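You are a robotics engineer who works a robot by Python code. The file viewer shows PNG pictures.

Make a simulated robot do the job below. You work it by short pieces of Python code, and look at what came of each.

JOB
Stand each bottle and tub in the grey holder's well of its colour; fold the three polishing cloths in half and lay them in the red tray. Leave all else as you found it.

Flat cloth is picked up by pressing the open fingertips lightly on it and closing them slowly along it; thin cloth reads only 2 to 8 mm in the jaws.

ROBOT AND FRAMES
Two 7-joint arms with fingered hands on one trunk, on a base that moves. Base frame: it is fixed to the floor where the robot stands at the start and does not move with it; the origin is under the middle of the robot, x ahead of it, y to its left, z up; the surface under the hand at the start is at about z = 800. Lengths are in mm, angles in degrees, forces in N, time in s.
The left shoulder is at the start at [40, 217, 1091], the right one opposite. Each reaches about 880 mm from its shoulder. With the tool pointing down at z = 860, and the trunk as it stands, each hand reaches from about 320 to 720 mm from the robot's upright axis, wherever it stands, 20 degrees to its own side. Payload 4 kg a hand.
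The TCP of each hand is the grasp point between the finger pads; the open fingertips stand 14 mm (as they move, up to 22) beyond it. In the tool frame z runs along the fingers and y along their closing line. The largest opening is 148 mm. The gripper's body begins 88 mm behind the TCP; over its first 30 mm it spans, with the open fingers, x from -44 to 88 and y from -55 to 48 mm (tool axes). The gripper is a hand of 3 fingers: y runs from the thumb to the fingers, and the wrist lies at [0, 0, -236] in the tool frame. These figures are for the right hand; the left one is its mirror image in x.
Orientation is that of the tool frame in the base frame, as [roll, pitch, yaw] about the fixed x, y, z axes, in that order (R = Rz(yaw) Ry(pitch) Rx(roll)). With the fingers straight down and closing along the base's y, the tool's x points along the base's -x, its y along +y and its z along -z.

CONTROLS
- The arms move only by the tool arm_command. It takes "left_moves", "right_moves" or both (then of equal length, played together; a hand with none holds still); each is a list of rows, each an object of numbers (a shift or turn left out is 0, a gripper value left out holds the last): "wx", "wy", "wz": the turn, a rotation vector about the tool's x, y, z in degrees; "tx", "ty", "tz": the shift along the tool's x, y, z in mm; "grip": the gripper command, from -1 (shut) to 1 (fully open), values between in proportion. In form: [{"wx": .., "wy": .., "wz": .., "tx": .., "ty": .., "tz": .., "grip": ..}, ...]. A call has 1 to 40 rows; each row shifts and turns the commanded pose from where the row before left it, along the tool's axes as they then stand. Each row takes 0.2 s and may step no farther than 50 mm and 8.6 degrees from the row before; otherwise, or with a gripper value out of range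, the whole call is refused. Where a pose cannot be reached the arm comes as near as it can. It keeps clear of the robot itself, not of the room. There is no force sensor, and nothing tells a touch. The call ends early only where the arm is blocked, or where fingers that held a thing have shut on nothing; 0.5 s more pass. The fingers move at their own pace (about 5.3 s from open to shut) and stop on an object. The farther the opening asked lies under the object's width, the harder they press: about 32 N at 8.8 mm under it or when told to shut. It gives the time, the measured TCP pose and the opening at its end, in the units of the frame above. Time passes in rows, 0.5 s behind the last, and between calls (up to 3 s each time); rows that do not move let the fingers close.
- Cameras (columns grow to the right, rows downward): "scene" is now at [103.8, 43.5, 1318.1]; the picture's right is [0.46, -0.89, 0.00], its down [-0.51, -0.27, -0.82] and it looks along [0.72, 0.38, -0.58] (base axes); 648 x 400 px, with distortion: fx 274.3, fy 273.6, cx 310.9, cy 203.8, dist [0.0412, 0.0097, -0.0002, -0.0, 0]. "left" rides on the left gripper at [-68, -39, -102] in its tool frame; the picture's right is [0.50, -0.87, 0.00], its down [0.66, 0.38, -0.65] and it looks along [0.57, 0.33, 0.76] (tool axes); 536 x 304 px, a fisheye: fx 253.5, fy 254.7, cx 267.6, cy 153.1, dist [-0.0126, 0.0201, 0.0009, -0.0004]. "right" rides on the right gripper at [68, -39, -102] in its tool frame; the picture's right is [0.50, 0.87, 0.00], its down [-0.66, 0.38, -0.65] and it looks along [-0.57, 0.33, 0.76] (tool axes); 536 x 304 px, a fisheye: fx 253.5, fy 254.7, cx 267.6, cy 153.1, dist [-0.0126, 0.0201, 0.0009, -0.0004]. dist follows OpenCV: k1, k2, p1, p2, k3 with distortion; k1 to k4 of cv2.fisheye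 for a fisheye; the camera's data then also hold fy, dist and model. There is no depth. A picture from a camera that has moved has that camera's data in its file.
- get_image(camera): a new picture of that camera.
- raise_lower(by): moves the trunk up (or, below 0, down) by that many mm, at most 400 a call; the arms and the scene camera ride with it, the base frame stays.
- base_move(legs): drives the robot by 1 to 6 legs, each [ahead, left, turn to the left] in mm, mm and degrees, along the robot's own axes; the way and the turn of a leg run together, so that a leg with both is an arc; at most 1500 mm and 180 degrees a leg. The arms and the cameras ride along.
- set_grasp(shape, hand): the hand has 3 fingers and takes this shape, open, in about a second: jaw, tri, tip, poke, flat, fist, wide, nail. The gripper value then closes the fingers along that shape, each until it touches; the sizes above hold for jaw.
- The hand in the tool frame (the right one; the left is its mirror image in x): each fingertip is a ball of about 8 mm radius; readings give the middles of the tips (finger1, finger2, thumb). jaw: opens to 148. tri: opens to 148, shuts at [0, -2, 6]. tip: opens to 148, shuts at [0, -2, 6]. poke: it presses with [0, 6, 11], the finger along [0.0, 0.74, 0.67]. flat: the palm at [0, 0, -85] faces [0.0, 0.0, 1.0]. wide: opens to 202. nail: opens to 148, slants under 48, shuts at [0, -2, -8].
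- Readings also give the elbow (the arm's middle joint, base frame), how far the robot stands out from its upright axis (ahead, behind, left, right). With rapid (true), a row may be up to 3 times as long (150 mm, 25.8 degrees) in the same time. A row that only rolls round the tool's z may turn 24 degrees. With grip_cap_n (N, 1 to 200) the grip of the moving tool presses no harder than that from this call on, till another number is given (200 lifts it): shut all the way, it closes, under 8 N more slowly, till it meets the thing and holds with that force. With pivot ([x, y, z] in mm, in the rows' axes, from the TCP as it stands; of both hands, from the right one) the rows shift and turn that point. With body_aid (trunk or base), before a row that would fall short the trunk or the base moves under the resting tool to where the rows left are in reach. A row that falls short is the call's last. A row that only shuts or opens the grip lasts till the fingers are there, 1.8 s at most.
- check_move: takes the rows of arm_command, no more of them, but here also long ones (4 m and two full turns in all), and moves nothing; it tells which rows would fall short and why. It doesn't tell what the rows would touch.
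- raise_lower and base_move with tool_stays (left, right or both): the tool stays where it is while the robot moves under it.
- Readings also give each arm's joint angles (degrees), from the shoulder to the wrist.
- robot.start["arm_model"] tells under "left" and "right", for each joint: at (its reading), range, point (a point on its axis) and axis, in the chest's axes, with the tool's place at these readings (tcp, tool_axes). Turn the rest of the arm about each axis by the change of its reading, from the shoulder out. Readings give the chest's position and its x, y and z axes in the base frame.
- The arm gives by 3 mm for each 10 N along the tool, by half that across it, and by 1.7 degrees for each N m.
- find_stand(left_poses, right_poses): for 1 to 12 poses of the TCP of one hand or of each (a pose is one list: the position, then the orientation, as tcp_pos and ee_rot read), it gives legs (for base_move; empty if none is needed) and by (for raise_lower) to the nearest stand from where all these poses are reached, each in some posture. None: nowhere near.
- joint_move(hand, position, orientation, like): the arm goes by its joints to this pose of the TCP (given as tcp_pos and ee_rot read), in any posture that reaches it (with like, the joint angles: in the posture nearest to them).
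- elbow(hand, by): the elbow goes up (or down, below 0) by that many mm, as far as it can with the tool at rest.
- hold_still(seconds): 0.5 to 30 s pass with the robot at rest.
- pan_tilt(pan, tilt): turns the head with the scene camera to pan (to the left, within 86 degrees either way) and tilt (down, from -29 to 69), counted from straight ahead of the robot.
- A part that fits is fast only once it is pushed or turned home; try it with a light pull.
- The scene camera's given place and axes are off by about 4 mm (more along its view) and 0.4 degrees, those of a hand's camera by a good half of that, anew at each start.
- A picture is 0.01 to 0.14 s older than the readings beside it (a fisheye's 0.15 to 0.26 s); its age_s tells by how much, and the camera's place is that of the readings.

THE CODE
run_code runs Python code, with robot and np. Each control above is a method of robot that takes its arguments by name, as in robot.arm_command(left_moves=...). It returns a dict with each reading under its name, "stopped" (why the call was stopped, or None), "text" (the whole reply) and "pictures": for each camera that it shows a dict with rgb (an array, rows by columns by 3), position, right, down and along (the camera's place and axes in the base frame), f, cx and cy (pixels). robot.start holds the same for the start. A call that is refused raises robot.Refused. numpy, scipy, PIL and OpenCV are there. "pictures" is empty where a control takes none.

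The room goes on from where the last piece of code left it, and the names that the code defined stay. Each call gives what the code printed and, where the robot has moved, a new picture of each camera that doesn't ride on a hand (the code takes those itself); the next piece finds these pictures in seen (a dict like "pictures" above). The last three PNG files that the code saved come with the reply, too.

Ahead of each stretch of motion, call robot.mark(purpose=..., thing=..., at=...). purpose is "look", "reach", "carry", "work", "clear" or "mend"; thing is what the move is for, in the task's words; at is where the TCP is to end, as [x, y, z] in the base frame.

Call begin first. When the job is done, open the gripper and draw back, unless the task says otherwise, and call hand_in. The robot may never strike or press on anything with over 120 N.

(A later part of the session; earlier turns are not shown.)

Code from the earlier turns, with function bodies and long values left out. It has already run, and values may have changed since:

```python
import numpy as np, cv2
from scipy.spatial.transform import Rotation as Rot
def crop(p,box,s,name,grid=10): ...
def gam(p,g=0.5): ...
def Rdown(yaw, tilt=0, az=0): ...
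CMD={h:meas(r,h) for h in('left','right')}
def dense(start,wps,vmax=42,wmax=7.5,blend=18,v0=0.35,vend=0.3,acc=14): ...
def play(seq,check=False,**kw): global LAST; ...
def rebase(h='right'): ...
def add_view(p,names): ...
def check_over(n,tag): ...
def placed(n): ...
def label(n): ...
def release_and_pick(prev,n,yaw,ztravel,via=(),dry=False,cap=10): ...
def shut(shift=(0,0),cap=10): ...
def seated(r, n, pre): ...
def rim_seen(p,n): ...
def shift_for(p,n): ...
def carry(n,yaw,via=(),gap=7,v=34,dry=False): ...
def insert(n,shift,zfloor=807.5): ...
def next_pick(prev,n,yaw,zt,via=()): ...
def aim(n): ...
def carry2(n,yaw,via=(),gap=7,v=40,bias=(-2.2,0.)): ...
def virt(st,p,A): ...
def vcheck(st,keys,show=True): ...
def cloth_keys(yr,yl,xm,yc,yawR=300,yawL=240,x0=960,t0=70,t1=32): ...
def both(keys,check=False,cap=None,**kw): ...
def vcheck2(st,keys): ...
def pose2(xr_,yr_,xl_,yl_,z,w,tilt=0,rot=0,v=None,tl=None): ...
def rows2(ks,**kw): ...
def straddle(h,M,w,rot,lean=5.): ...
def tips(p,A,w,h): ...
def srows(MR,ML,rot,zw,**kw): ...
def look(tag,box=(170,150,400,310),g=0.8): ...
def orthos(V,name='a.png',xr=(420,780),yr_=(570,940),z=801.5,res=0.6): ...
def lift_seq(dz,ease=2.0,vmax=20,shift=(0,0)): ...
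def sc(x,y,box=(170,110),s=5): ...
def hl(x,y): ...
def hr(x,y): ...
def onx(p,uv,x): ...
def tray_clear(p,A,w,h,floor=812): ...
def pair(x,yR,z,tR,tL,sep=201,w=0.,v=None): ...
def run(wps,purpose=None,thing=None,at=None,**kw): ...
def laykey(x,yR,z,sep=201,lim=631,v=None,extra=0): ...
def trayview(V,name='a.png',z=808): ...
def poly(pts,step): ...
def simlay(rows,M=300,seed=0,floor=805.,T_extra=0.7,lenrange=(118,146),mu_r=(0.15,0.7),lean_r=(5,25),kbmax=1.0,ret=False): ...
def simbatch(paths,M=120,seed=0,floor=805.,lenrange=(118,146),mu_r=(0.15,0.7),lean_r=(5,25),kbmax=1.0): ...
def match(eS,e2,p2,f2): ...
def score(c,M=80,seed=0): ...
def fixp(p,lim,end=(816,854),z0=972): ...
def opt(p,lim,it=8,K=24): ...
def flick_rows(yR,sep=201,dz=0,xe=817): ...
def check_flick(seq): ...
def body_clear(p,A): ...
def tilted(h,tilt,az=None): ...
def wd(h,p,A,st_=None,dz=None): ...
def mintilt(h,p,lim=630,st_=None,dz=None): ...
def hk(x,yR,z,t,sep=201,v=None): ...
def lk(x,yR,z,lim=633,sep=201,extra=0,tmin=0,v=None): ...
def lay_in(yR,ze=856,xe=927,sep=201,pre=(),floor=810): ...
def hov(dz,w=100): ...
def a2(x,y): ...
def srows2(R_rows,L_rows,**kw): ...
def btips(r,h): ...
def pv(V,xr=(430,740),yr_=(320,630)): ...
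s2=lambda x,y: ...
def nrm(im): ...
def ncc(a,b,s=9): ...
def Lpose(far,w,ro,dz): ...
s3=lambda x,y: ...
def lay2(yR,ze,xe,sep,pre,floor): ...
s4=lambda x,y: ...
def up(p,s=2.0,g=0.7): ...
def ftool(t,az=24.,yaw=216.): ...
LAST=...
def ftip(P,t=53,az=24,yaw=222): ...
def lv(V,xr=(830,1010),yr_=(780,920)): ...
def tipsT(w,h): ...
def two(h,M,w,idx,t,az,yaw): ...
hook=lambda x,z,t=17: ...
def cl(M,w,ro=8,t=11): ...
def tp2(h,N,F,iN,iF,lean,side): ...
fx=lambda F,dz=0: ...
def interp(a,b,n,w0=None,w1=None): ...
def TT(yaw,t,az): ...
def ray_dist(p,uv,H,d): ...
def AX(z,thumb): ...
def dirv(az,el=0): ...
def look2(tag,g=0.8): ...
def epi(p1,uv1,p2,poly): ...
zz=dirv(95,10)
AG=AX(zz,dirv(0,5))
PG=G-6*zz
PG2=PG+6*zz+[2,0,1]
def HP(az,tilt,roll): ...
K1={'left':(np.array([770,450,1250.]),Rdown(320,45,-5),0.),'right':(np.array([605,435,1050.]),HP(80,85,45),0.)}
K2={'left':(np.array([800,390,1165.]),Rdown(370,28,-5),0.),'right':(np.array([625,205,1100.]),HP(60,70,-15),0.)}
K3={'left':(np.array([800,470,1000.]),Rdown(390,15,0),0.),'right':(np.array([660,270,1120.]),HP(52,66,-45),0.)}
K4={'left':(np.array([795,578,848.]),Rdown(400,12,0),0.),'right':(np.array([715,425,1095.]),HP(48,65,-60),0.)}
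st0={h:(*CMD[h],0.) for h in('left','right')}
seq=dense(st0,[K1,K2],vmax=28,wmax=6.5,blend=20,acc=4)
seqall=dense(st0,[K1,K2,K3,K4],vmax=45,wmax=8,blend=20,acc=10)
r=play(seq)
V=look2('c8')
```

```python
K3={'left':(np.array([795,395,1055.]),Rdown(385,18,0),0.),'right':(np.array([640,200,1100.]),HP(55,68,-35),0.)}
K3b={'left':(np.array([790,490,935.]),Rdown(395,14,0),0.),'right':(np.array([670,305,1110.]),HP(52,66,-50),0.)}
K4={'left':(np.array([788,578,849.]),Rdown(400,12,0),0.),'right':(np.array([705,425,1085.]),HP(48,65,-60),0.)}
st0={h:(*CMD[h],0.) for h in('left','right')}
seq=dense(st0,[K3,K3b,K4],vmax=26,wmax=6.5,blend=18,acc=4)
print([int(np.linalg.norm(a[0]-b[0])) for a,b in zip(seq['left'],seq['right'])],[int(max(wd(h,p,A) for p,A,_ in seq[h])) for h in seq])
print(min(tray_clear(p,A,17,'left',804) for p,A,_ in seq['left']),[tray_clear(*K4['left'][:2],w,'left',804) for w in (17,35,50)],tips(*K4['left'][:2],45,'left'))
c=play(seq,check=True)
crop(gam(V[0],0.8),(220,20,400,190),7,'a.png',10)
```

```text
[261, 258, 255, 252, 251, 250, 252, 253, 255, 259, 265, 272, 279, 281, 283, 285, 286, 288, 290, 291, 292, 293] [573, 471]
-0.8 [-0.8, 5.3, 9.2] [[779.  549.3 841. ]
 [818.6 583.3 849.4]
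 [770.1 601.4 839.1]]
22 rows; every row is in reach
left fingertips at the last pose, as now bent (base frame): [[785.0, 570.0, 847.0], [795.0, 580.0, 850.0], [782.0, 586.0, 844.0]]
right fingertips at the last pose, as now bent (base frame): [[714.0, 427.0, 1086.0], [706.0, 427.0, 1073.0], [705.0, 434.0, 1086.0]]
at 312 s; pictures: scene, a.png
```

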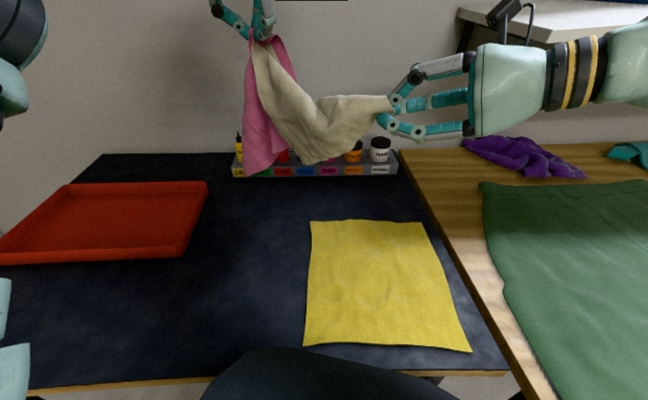

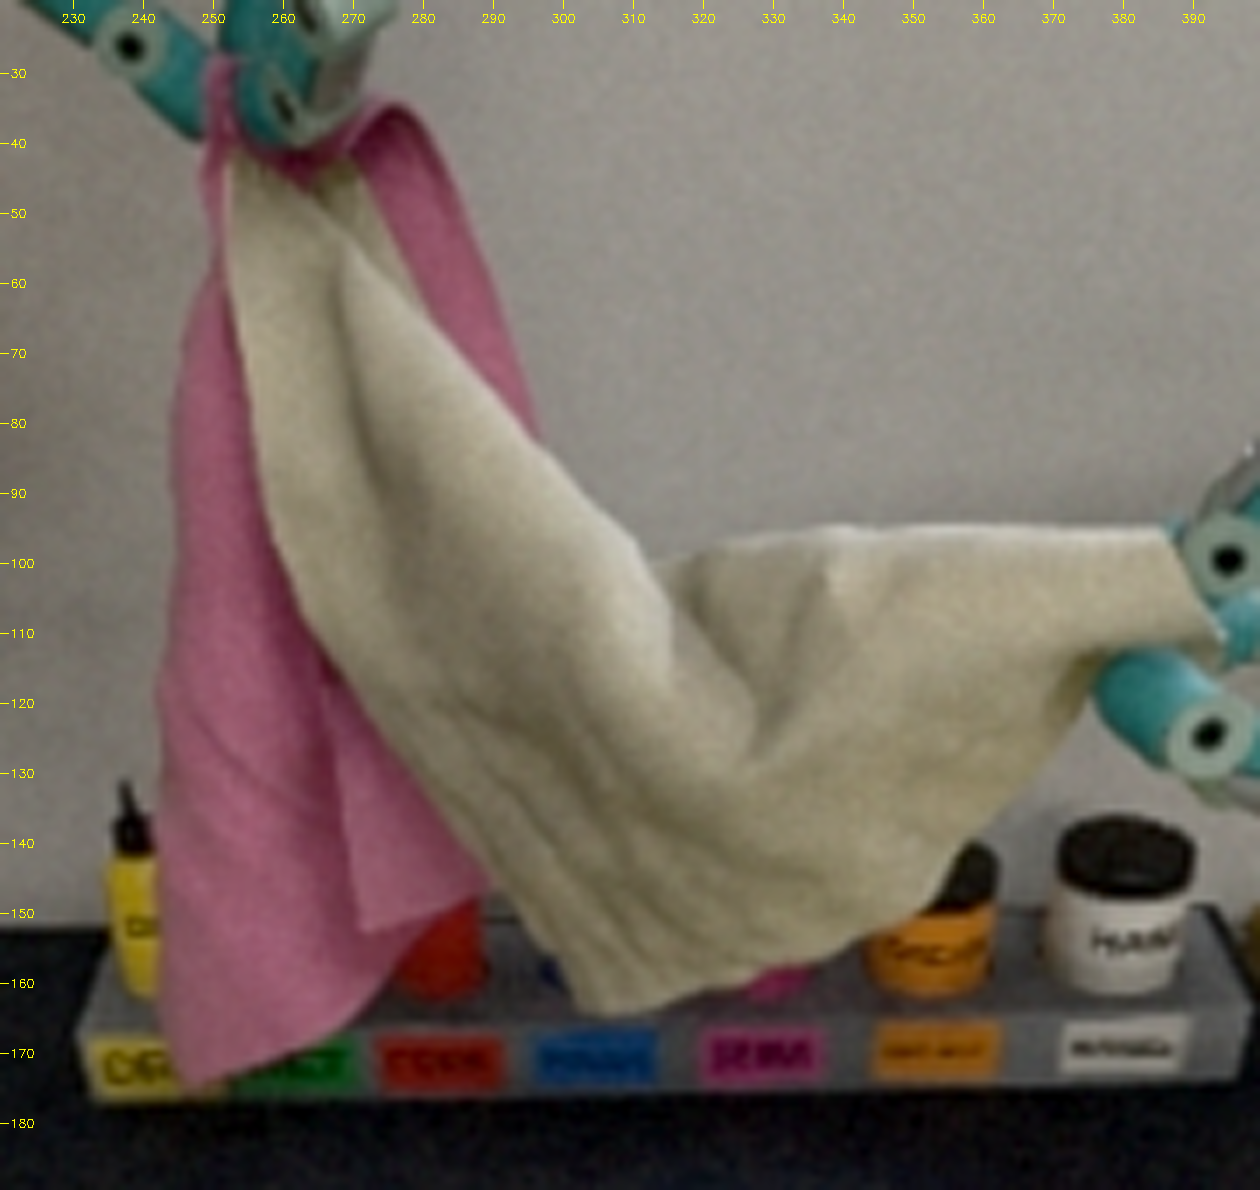

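```python
K3={'left':(np.array([765,370,1095.]),Rdown(382,20,0),0.),'right':(np.array([615,180,1100.]),HP(56,68,-32),0.)}
K3b={'left':(np.array([760,480,965.]),Rdown(394,14,0),0.),'right':(np.array([645,290,1115.]),HP(52,66,-50),0.)}
K4={'left':(np.array([758,580,855.]),Rdown(400,10,0),0.),'right':(np.array([675,425,1092.]),HP(48,65,-60),0.)}
seq=dense(st0,[K3,K3b,K4],vmax=26,wmax=6.5,blend=18,acc=4)
print([int(np.linalg.norm(a[0]-b[0])) for a,b in zip(seq['left'],seq['right'])],min(tray_clear(p,A,17,'left',804) for p,A,_ in seq['left']))
robot.mark(purpose='mend',thing='pink polishing cloth',at=K4['left'][0].tolist())
r=play(seq)
V=look2('c9')
```

```text
[260, 257, 253, 248, 244, 241, 240, 241, 244, 249, 256, 264, 269, 272, 276, 279, 283, 286, 289, 292, 294, 295] 4.0
t 317.4 22 rows left at [758.2 580.  859.4] off [ 0.2 -0.   4.4] ang [-0.3 -0.3  0. ] w 16.8 q [90, 61, -76, 100, -137, 120, 141] elb [527.0, 780.0, 1026.0] chest [168.5, 332.6, 1017.1]
t 317.4 22 rows right at [ 674.1  423.4 1093.1] off [-0.9 -1.6  1.1] ang [-0.1 -0.1 -0.2] w 0.0 q [113, 10, -84, 105, -127, 51, -19] elb [463.0, -6.0, 1166.0] chest [168.5, 332.6, 1017.1]
at 317 s; pictures: scene, b.png, a.png
```

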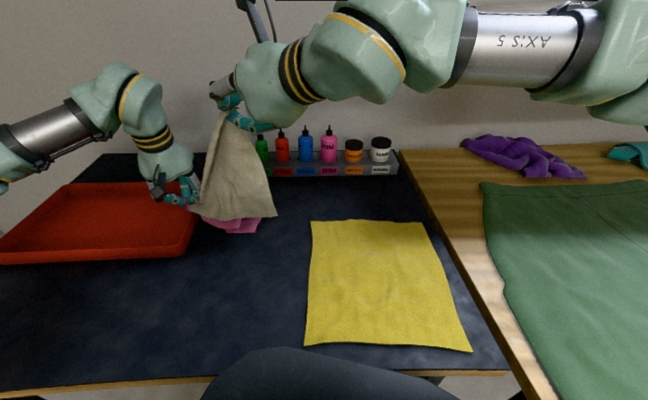

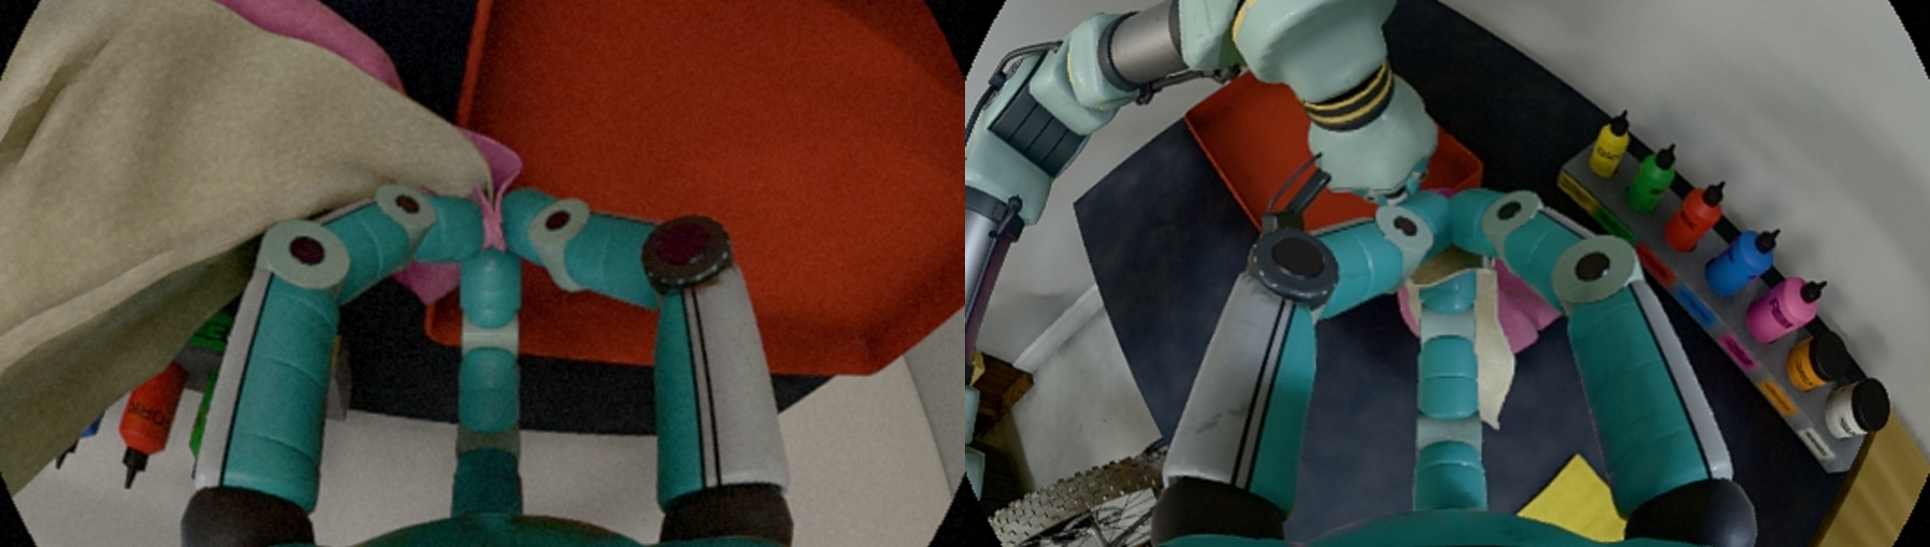

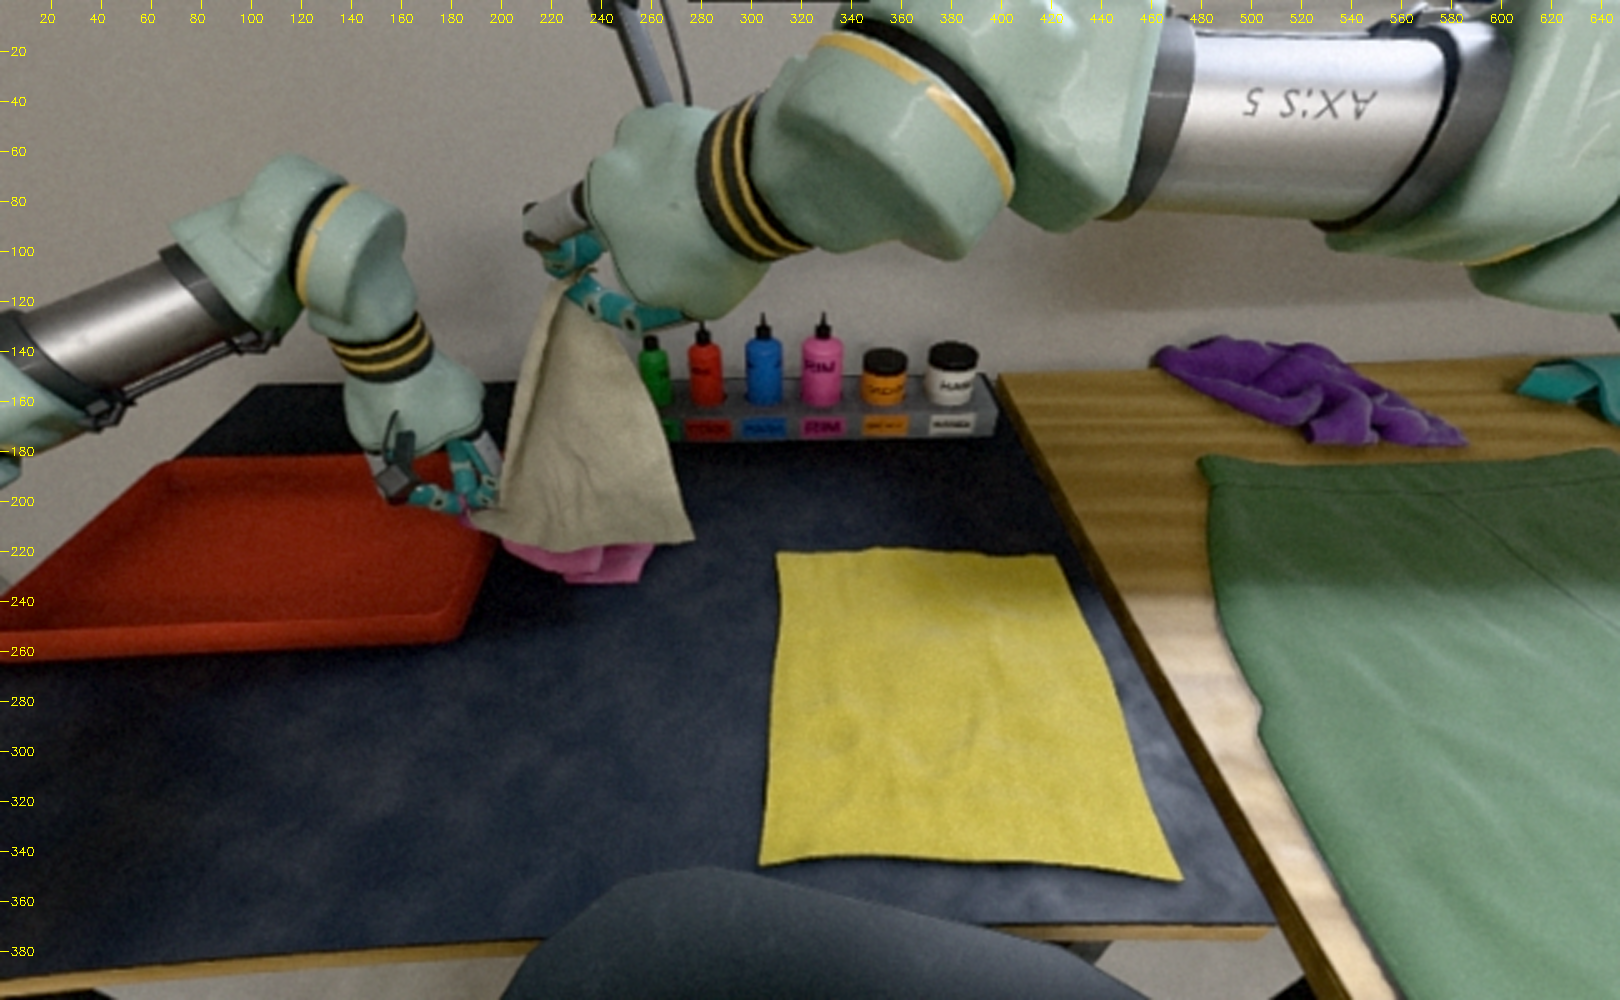

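```python
L0=(*CMD['left'],17.);R0=(*CMD['right'],0.)
L1=(np.array([758,589,862.]),L0[1],50.)
s1={'left':interp(L0,L1,7),'right':[R0]*7}
s2=dense({'left':L1,'right':R0},[{'left':(np.array([755,605,905.]),Rdown(392,12,0),66.),'right':(np.array([665,400,1140.]),HP(48,66,-60),0.)},{'left':(np.array([715,640,975.]),Rdown(360,35,-35),76.),'right':(np.array([650,350,1210.]),HP(45,68,-60),0.)}],vmax=24,wmax=6.5,blend=15,acc=4)
seq={h:s1[h]+s2[h] for h in s1}
robot.mark(purpose='mend',thing='beige polishing cloth',at=[650,350,1210])
r=play(seq)
V=look2('c10')
```

```text
t 322.8 21 rows left at [715.1 639.8 975.3] off [ 0.1 -0.2  0.3] ang [-0.1 -0.2  0. ] w 75.2 q [95, 84, -65, 112, -114, 100, 103] elb [406.0, 867.0, 1036.0] chest [168.4, 333.3, 1017.0]
t 322.8 21 rows right at [ 648.9  348.9 1211.4] off [-1.1 -1.1  1.4] ang [-0.1  0.2  0. ] w 0.0 q [123, 21, -77, 103, -109, 56, -32] elb [407.0, -59.0, 1215.0] chest [168.4, 333.3, 1017.0]
at 323 s; pictures: scene, b.png, a.png
```

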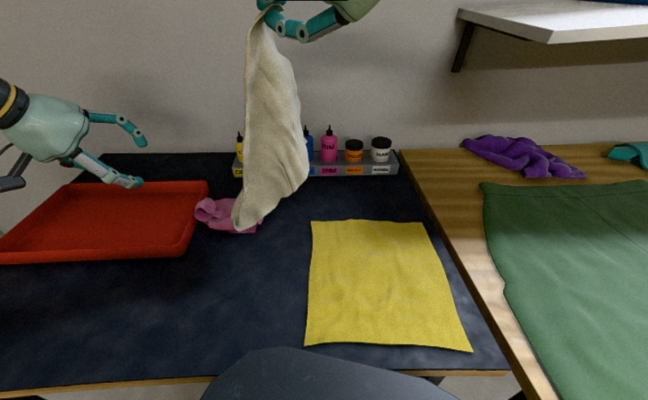

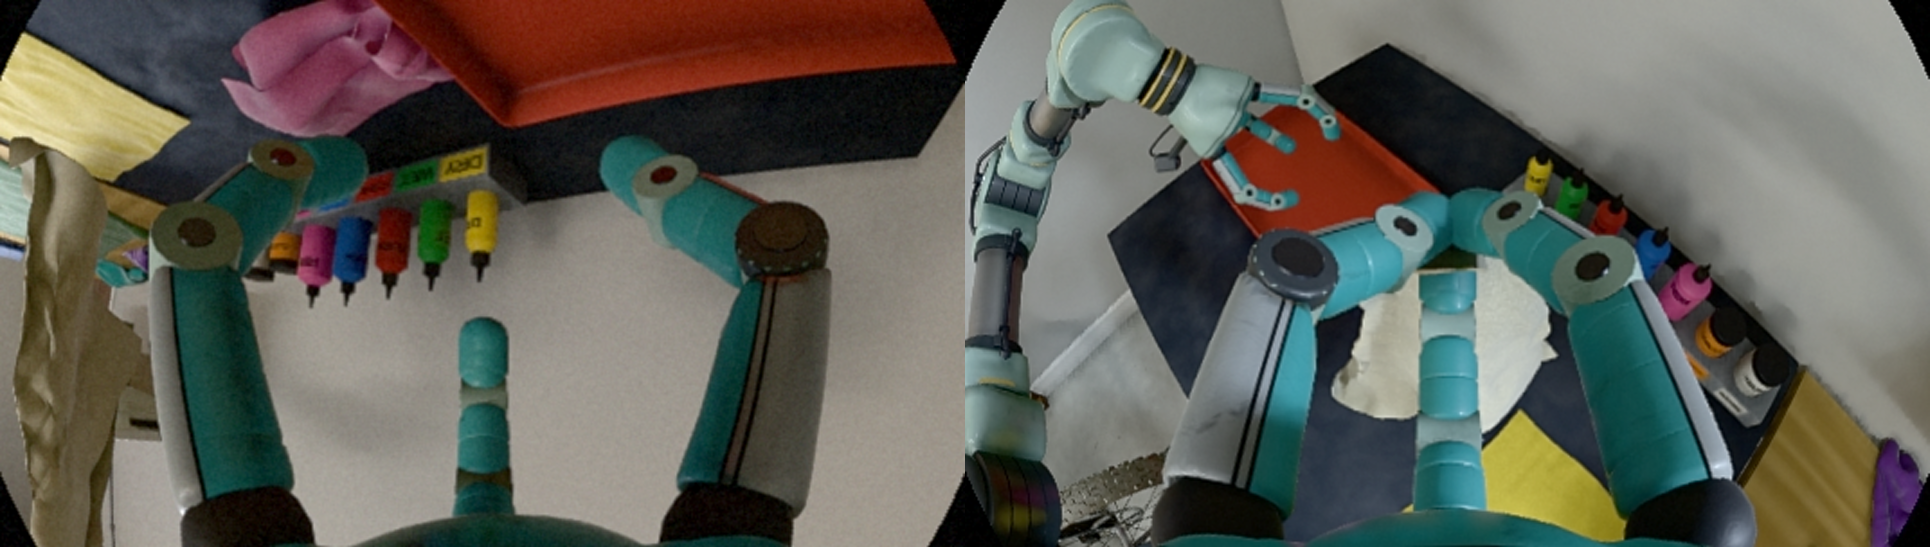

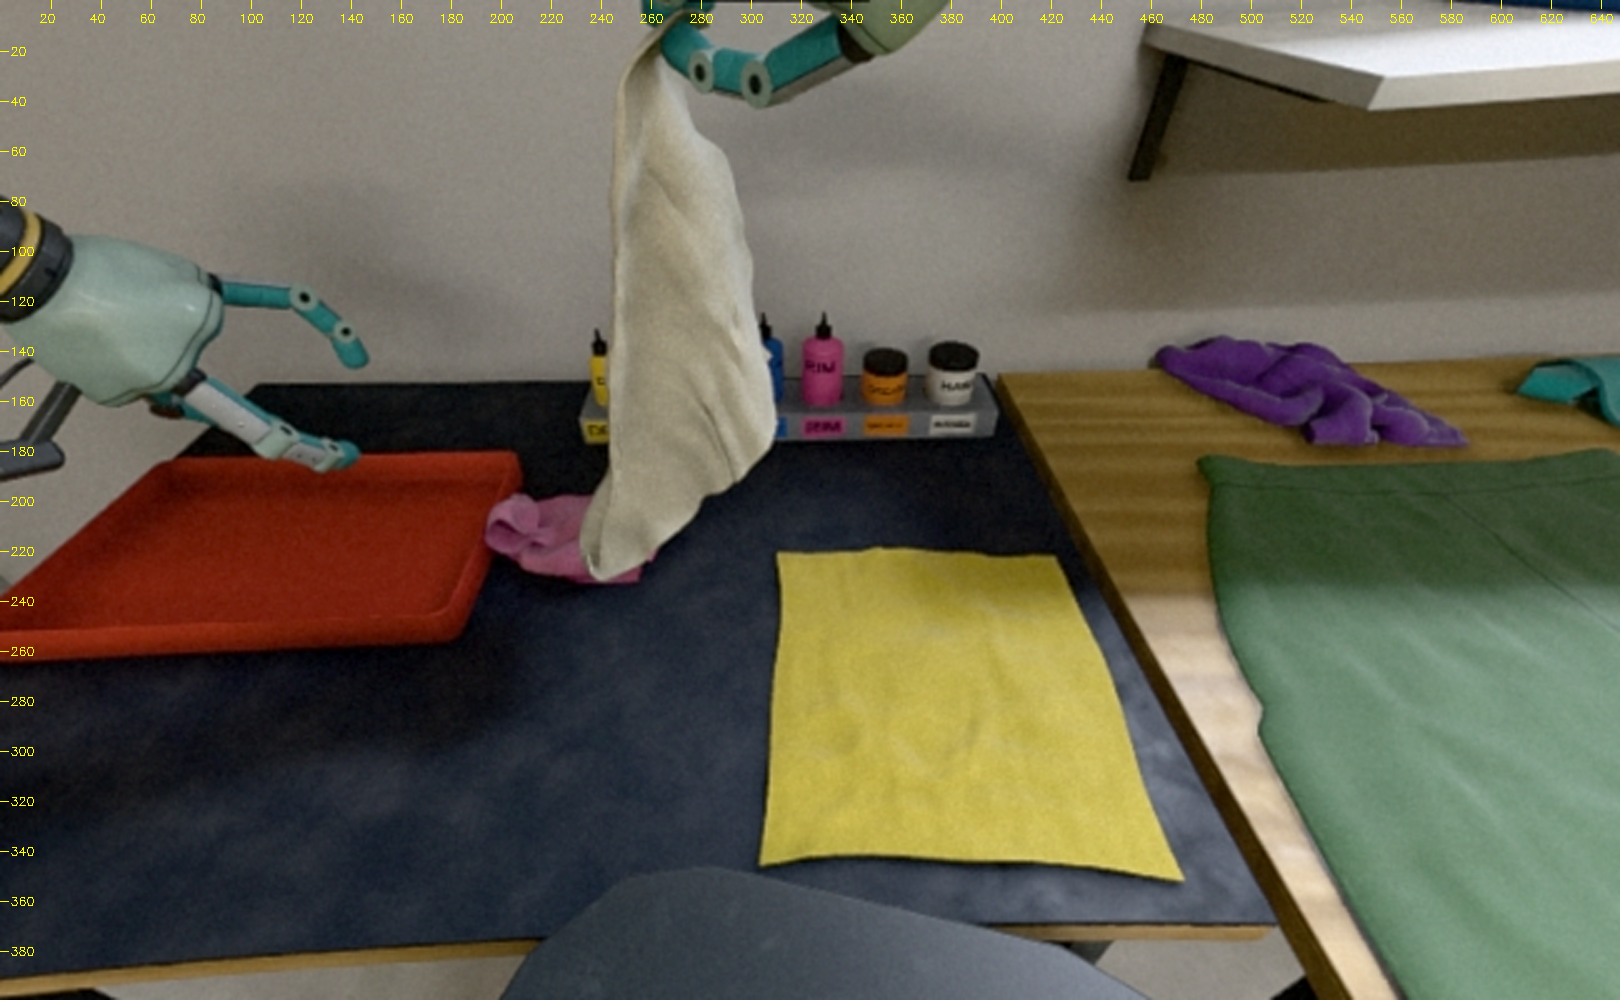

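```python
S,L,R_=V
crop(gam(S,0.9),(180,0,340,245),6,'a.png',10)
crop(gam(R_,1.0),(180,110,360,260),7,'b.png',20)
crop(gam(L,0.6),(0,0,270,304),5,'c.png',20)
```

```text
at 323 s; pictures: a.png, b.png, c.png
```

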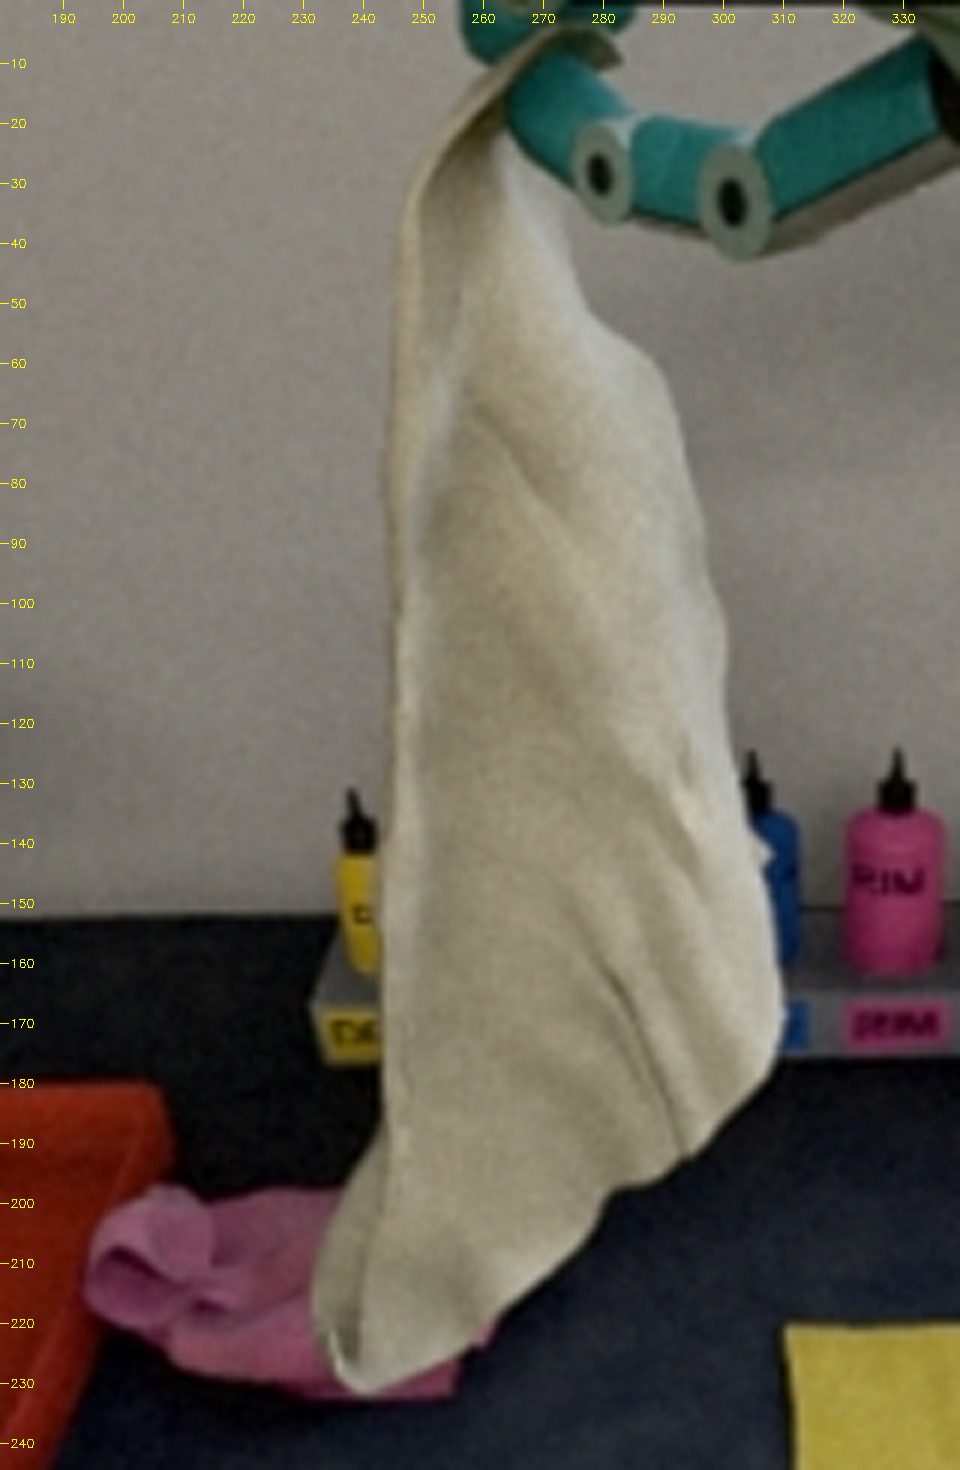

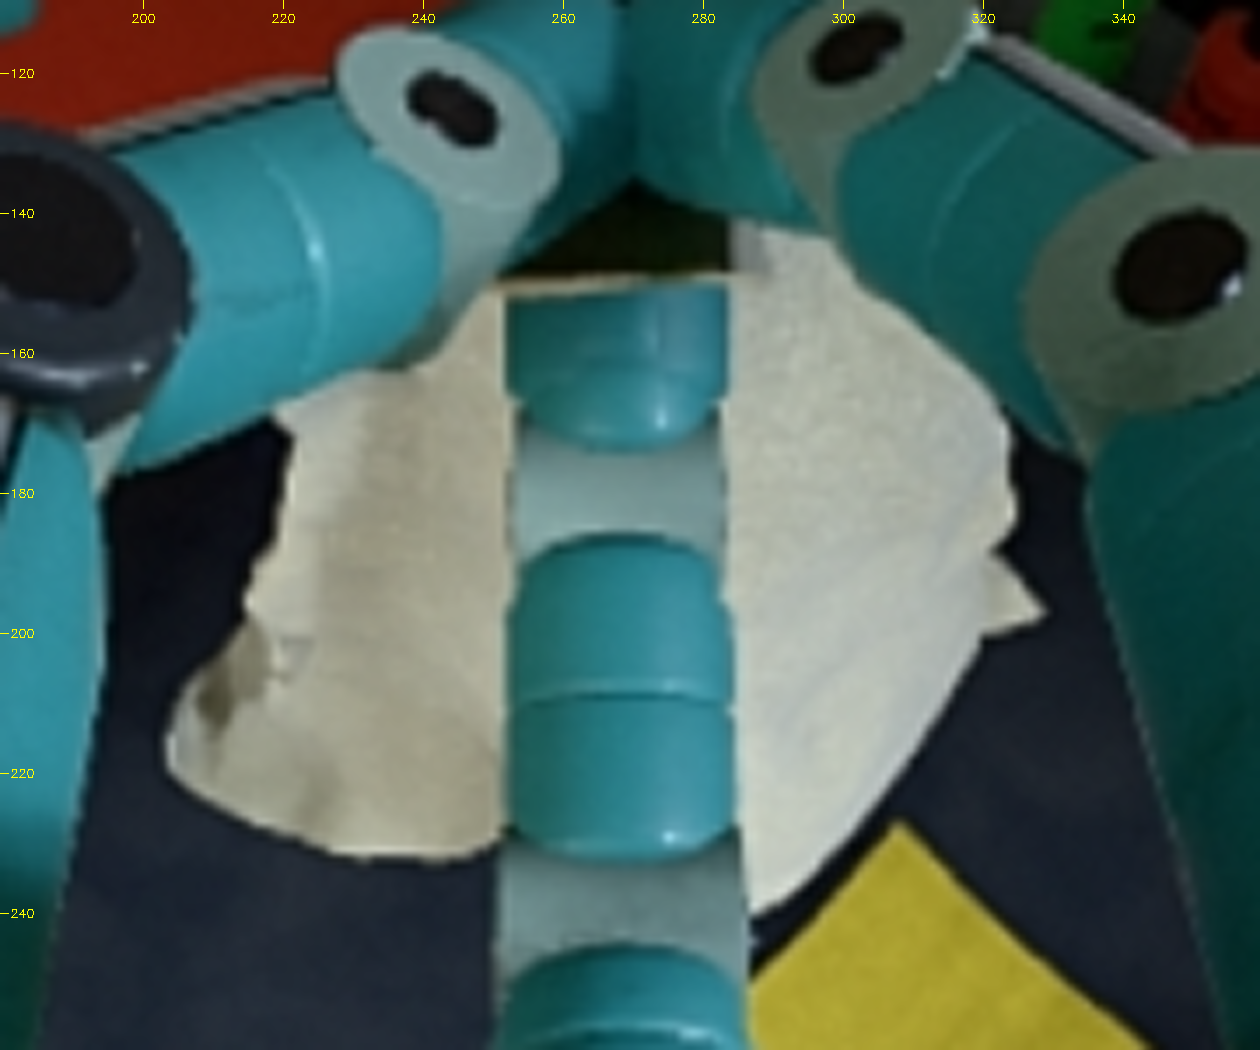

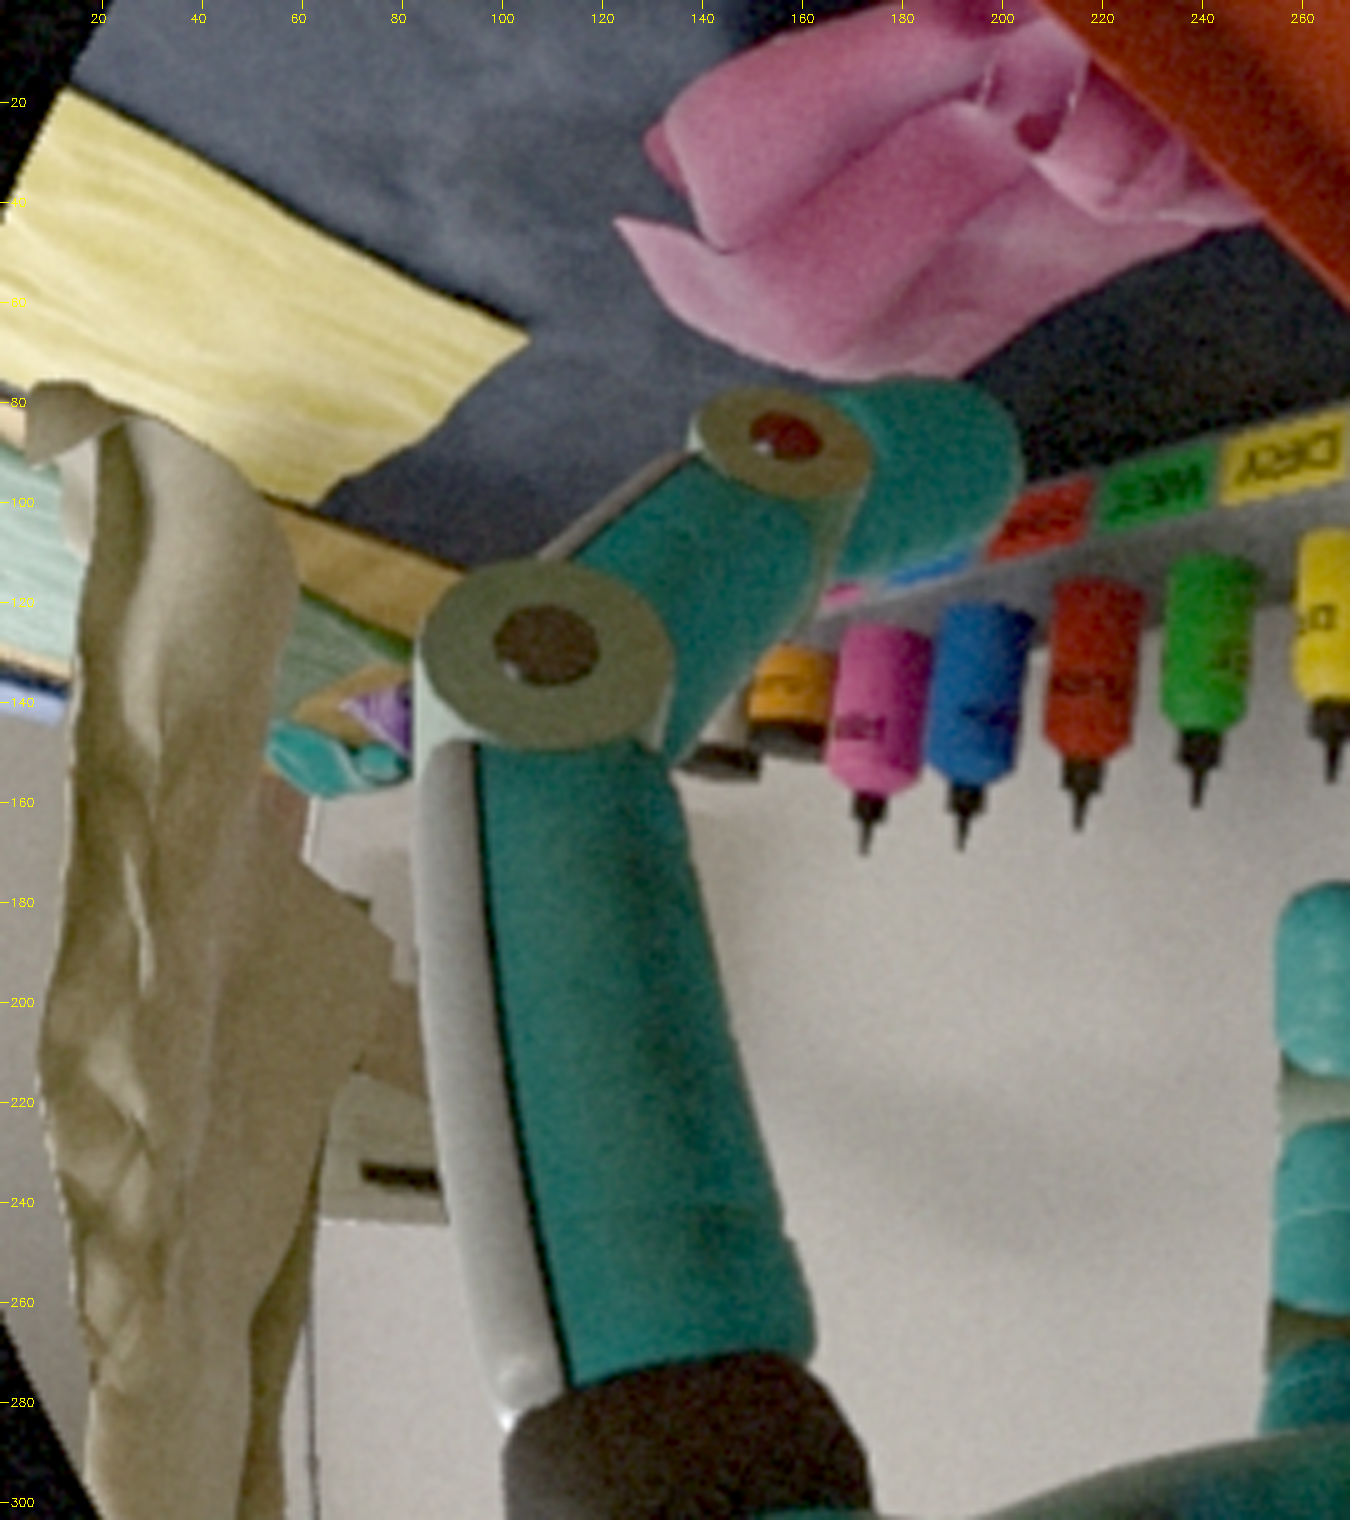

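```python
KR=(np.array([615,335,1190.]),HP(62,28,-150),0.);KL=(np.array([610,590,990.]),HP(-75,78,-30),66.)
seq=dense({'left':(*CMD['left'],76.),'right':(*CMD['right'],0.)},[{'left':KL,'right':KR}],vmax=30,wmax=6,acc=4)
print([int(max(wd(h,p,A) for p,A,_ in seq[h])) for h in seq])
c=play(seq,check=True)
robot.mark(purpose='mend',thing='beige polishing cloth',at=KL[0].tolist())
r=play(seq)
V=look2('c11')
```

```text
[419, 575]
29 rows; right hand would fall short: row 24 (row 24: joint 7 at its end (1 is at the shoulder); short by 1.0 mm and 4.0 degrees; another posture of the arm reaches the last pose; with body_aid the robot looks for a place from which the rows are in reach)
left fingertips at the last pose, as now bent (base frame): [[632.0, 598.0, 950.0], [568.0, 572.0, 989.0], [636.0, 582.0, 1028.0]]
right fingertips at the last pose, as now bent (base frame): [[614.0, 343.0, 1187.0], [624.0, 332.0, 1184.0], [610.0, 333.0, 1182.0]]
t 330.2 29 rows left at [617.3 592.8 989.6] off [ 7.3  2.8 -0.4] ang [-1.6  6.7  6. ] w 66.8 q [117, 107, -104, 117, -46, 61, -40] elb [280.0, 896.0, 976.0] chest [168.1, 333.8, 1017.1]
t 330.2 29 rows right at [ 616.8  334.  1194.1] off [ 1.8 -1.   4.1] ang [ 7.8  3.4 -8.8] w 0.0 q [123, 7, -66, 70, -99, 110, -172] elb [438.0, 24.0, 1227.0] chest [168.1, 333.8, 1017.1]
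at 330 s; pictures: scene, b.png, a.png
```

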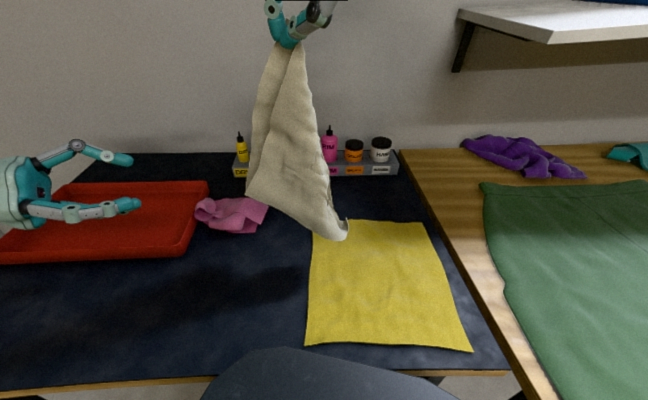

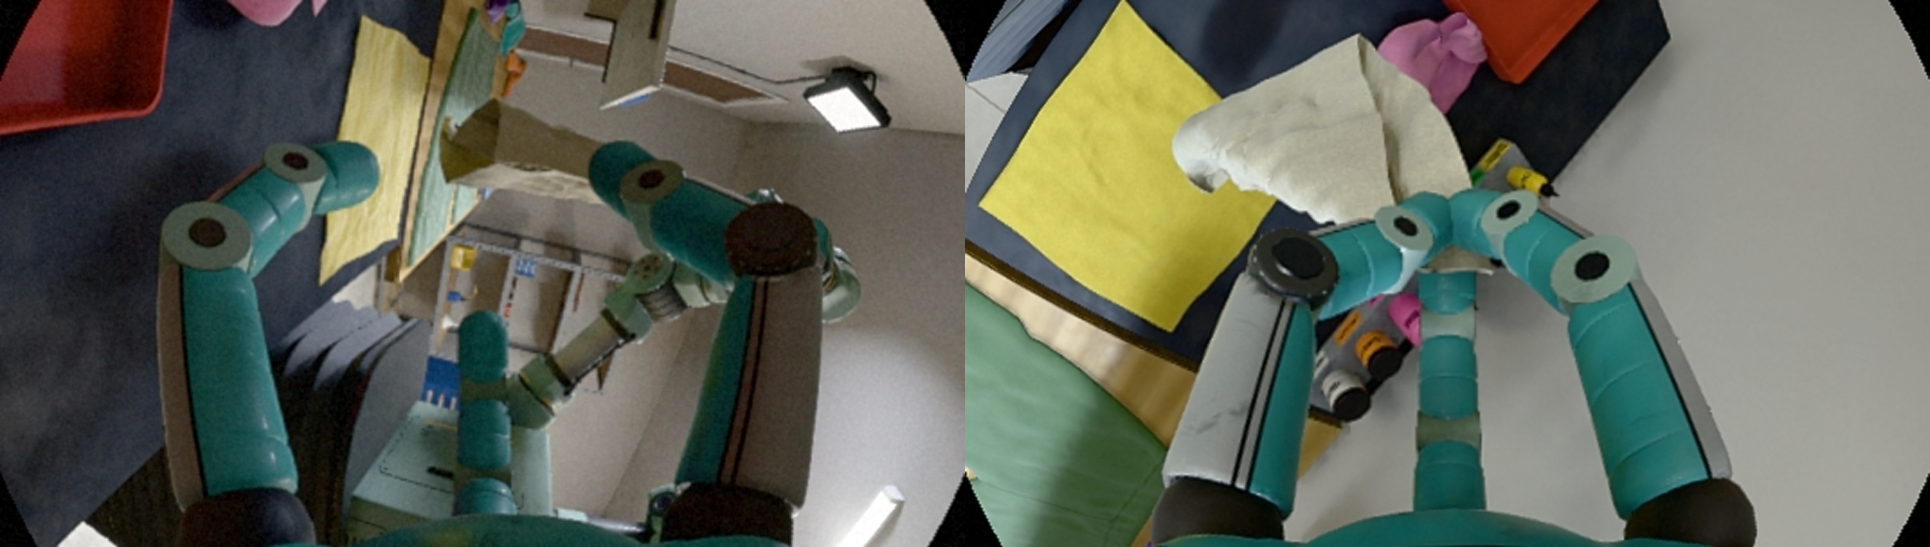

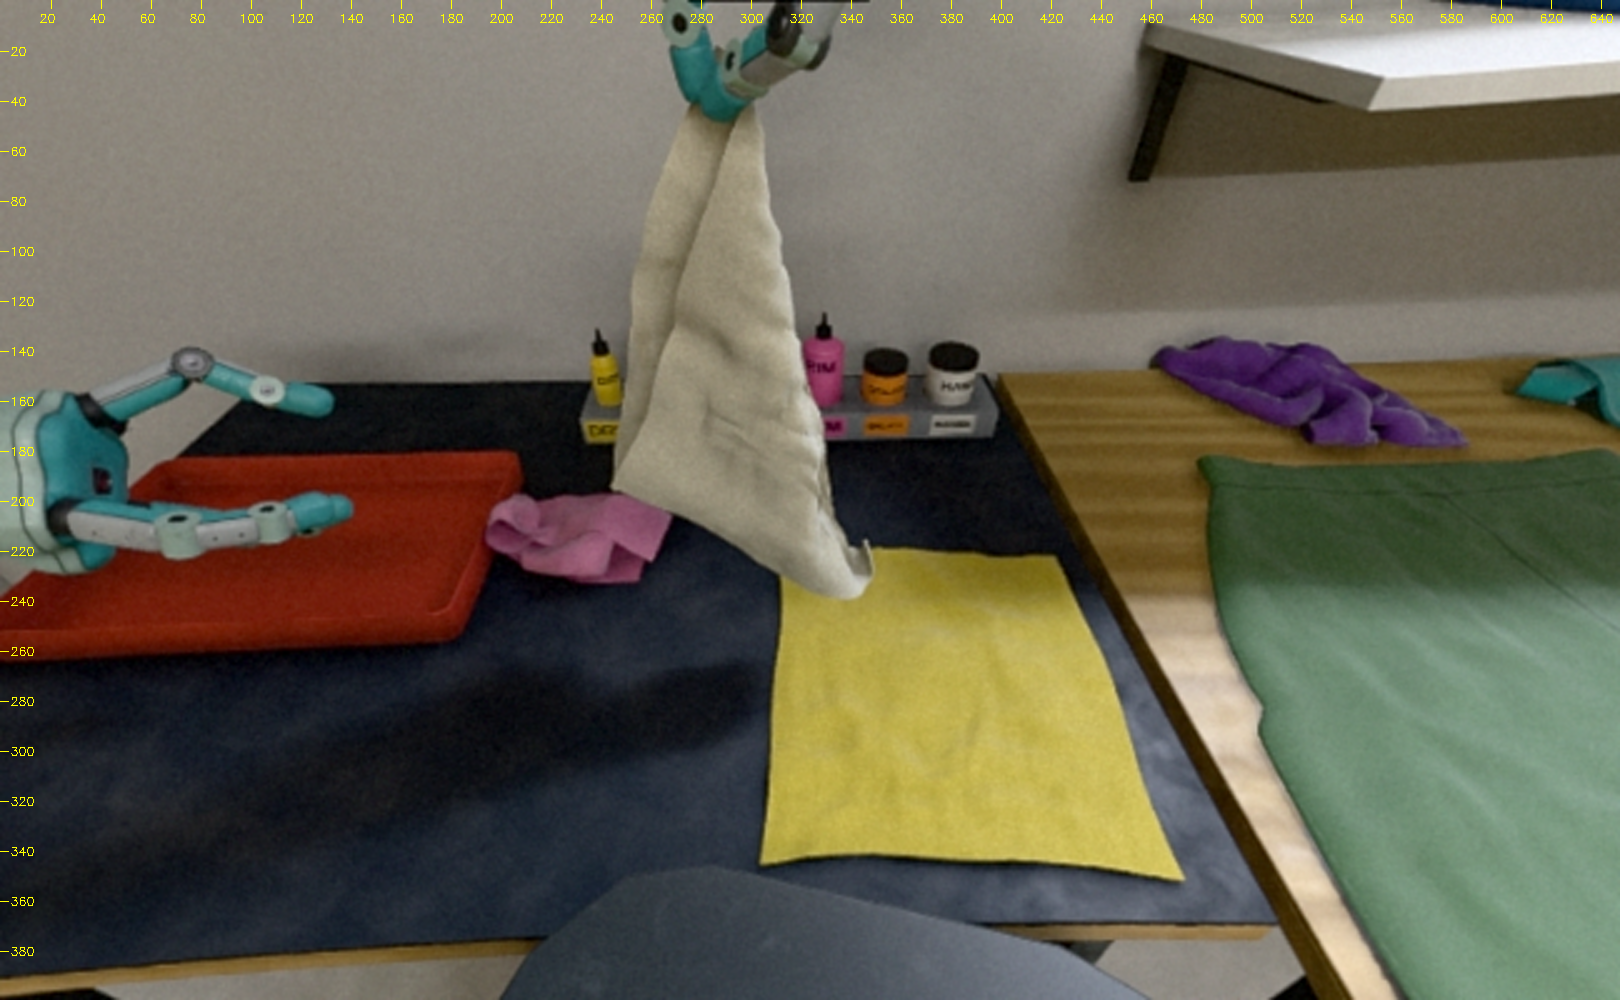

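```python
rebase('left');rebase('right');print(LAST['text'][:600])
S,L,R_=V
crop(gam(S,0.9),(220,90,370,245),7,'a.png',10)
crop(gam(R_,1.0),(100,0,300,130),7,'b.png',20)
crop(gam(L,0.55),(220,35,360,135),9,'c.png',10)
```

```text
clock: 330.2
left_tcp_pos: [617.3, 592.8, 989.6]
left_ee_rot: [-105.5, -36.0, -151.2]
left_grip_width: 66.8
left_shape: jaw
left_fingertips: [[-35.6, 20.8, 5.4], [36.6, 20.6, 6.0], [0.2, -41.5, 6.2]]
left_joint angles: [116.8, 107.1, -103.6, 117.2, -46.4, 61.0, -40.3]
left_elbow: [280.0, 896.0, 976.0]
right_tcp_pos: [616.8, 334.0, 1194.1]
right_ee_rot: [154.2, -22.0, 116.5]
right_grip_width: 0.0
right_shape: jaw
right_fingertips: [[6.2, 2.4, 8.2], [-9.4, 3.2, 7.7], [-0.2, -6.8, 6.5]]
right_joint angles: [122.8, 6.6, -65.8, 70.5, -99.4, 110.0, -172.0]
right_elbow: [438.0, 24.0, 1227.0]
right ha
at 330 s; pictures: a.png, b.png, c.png
```

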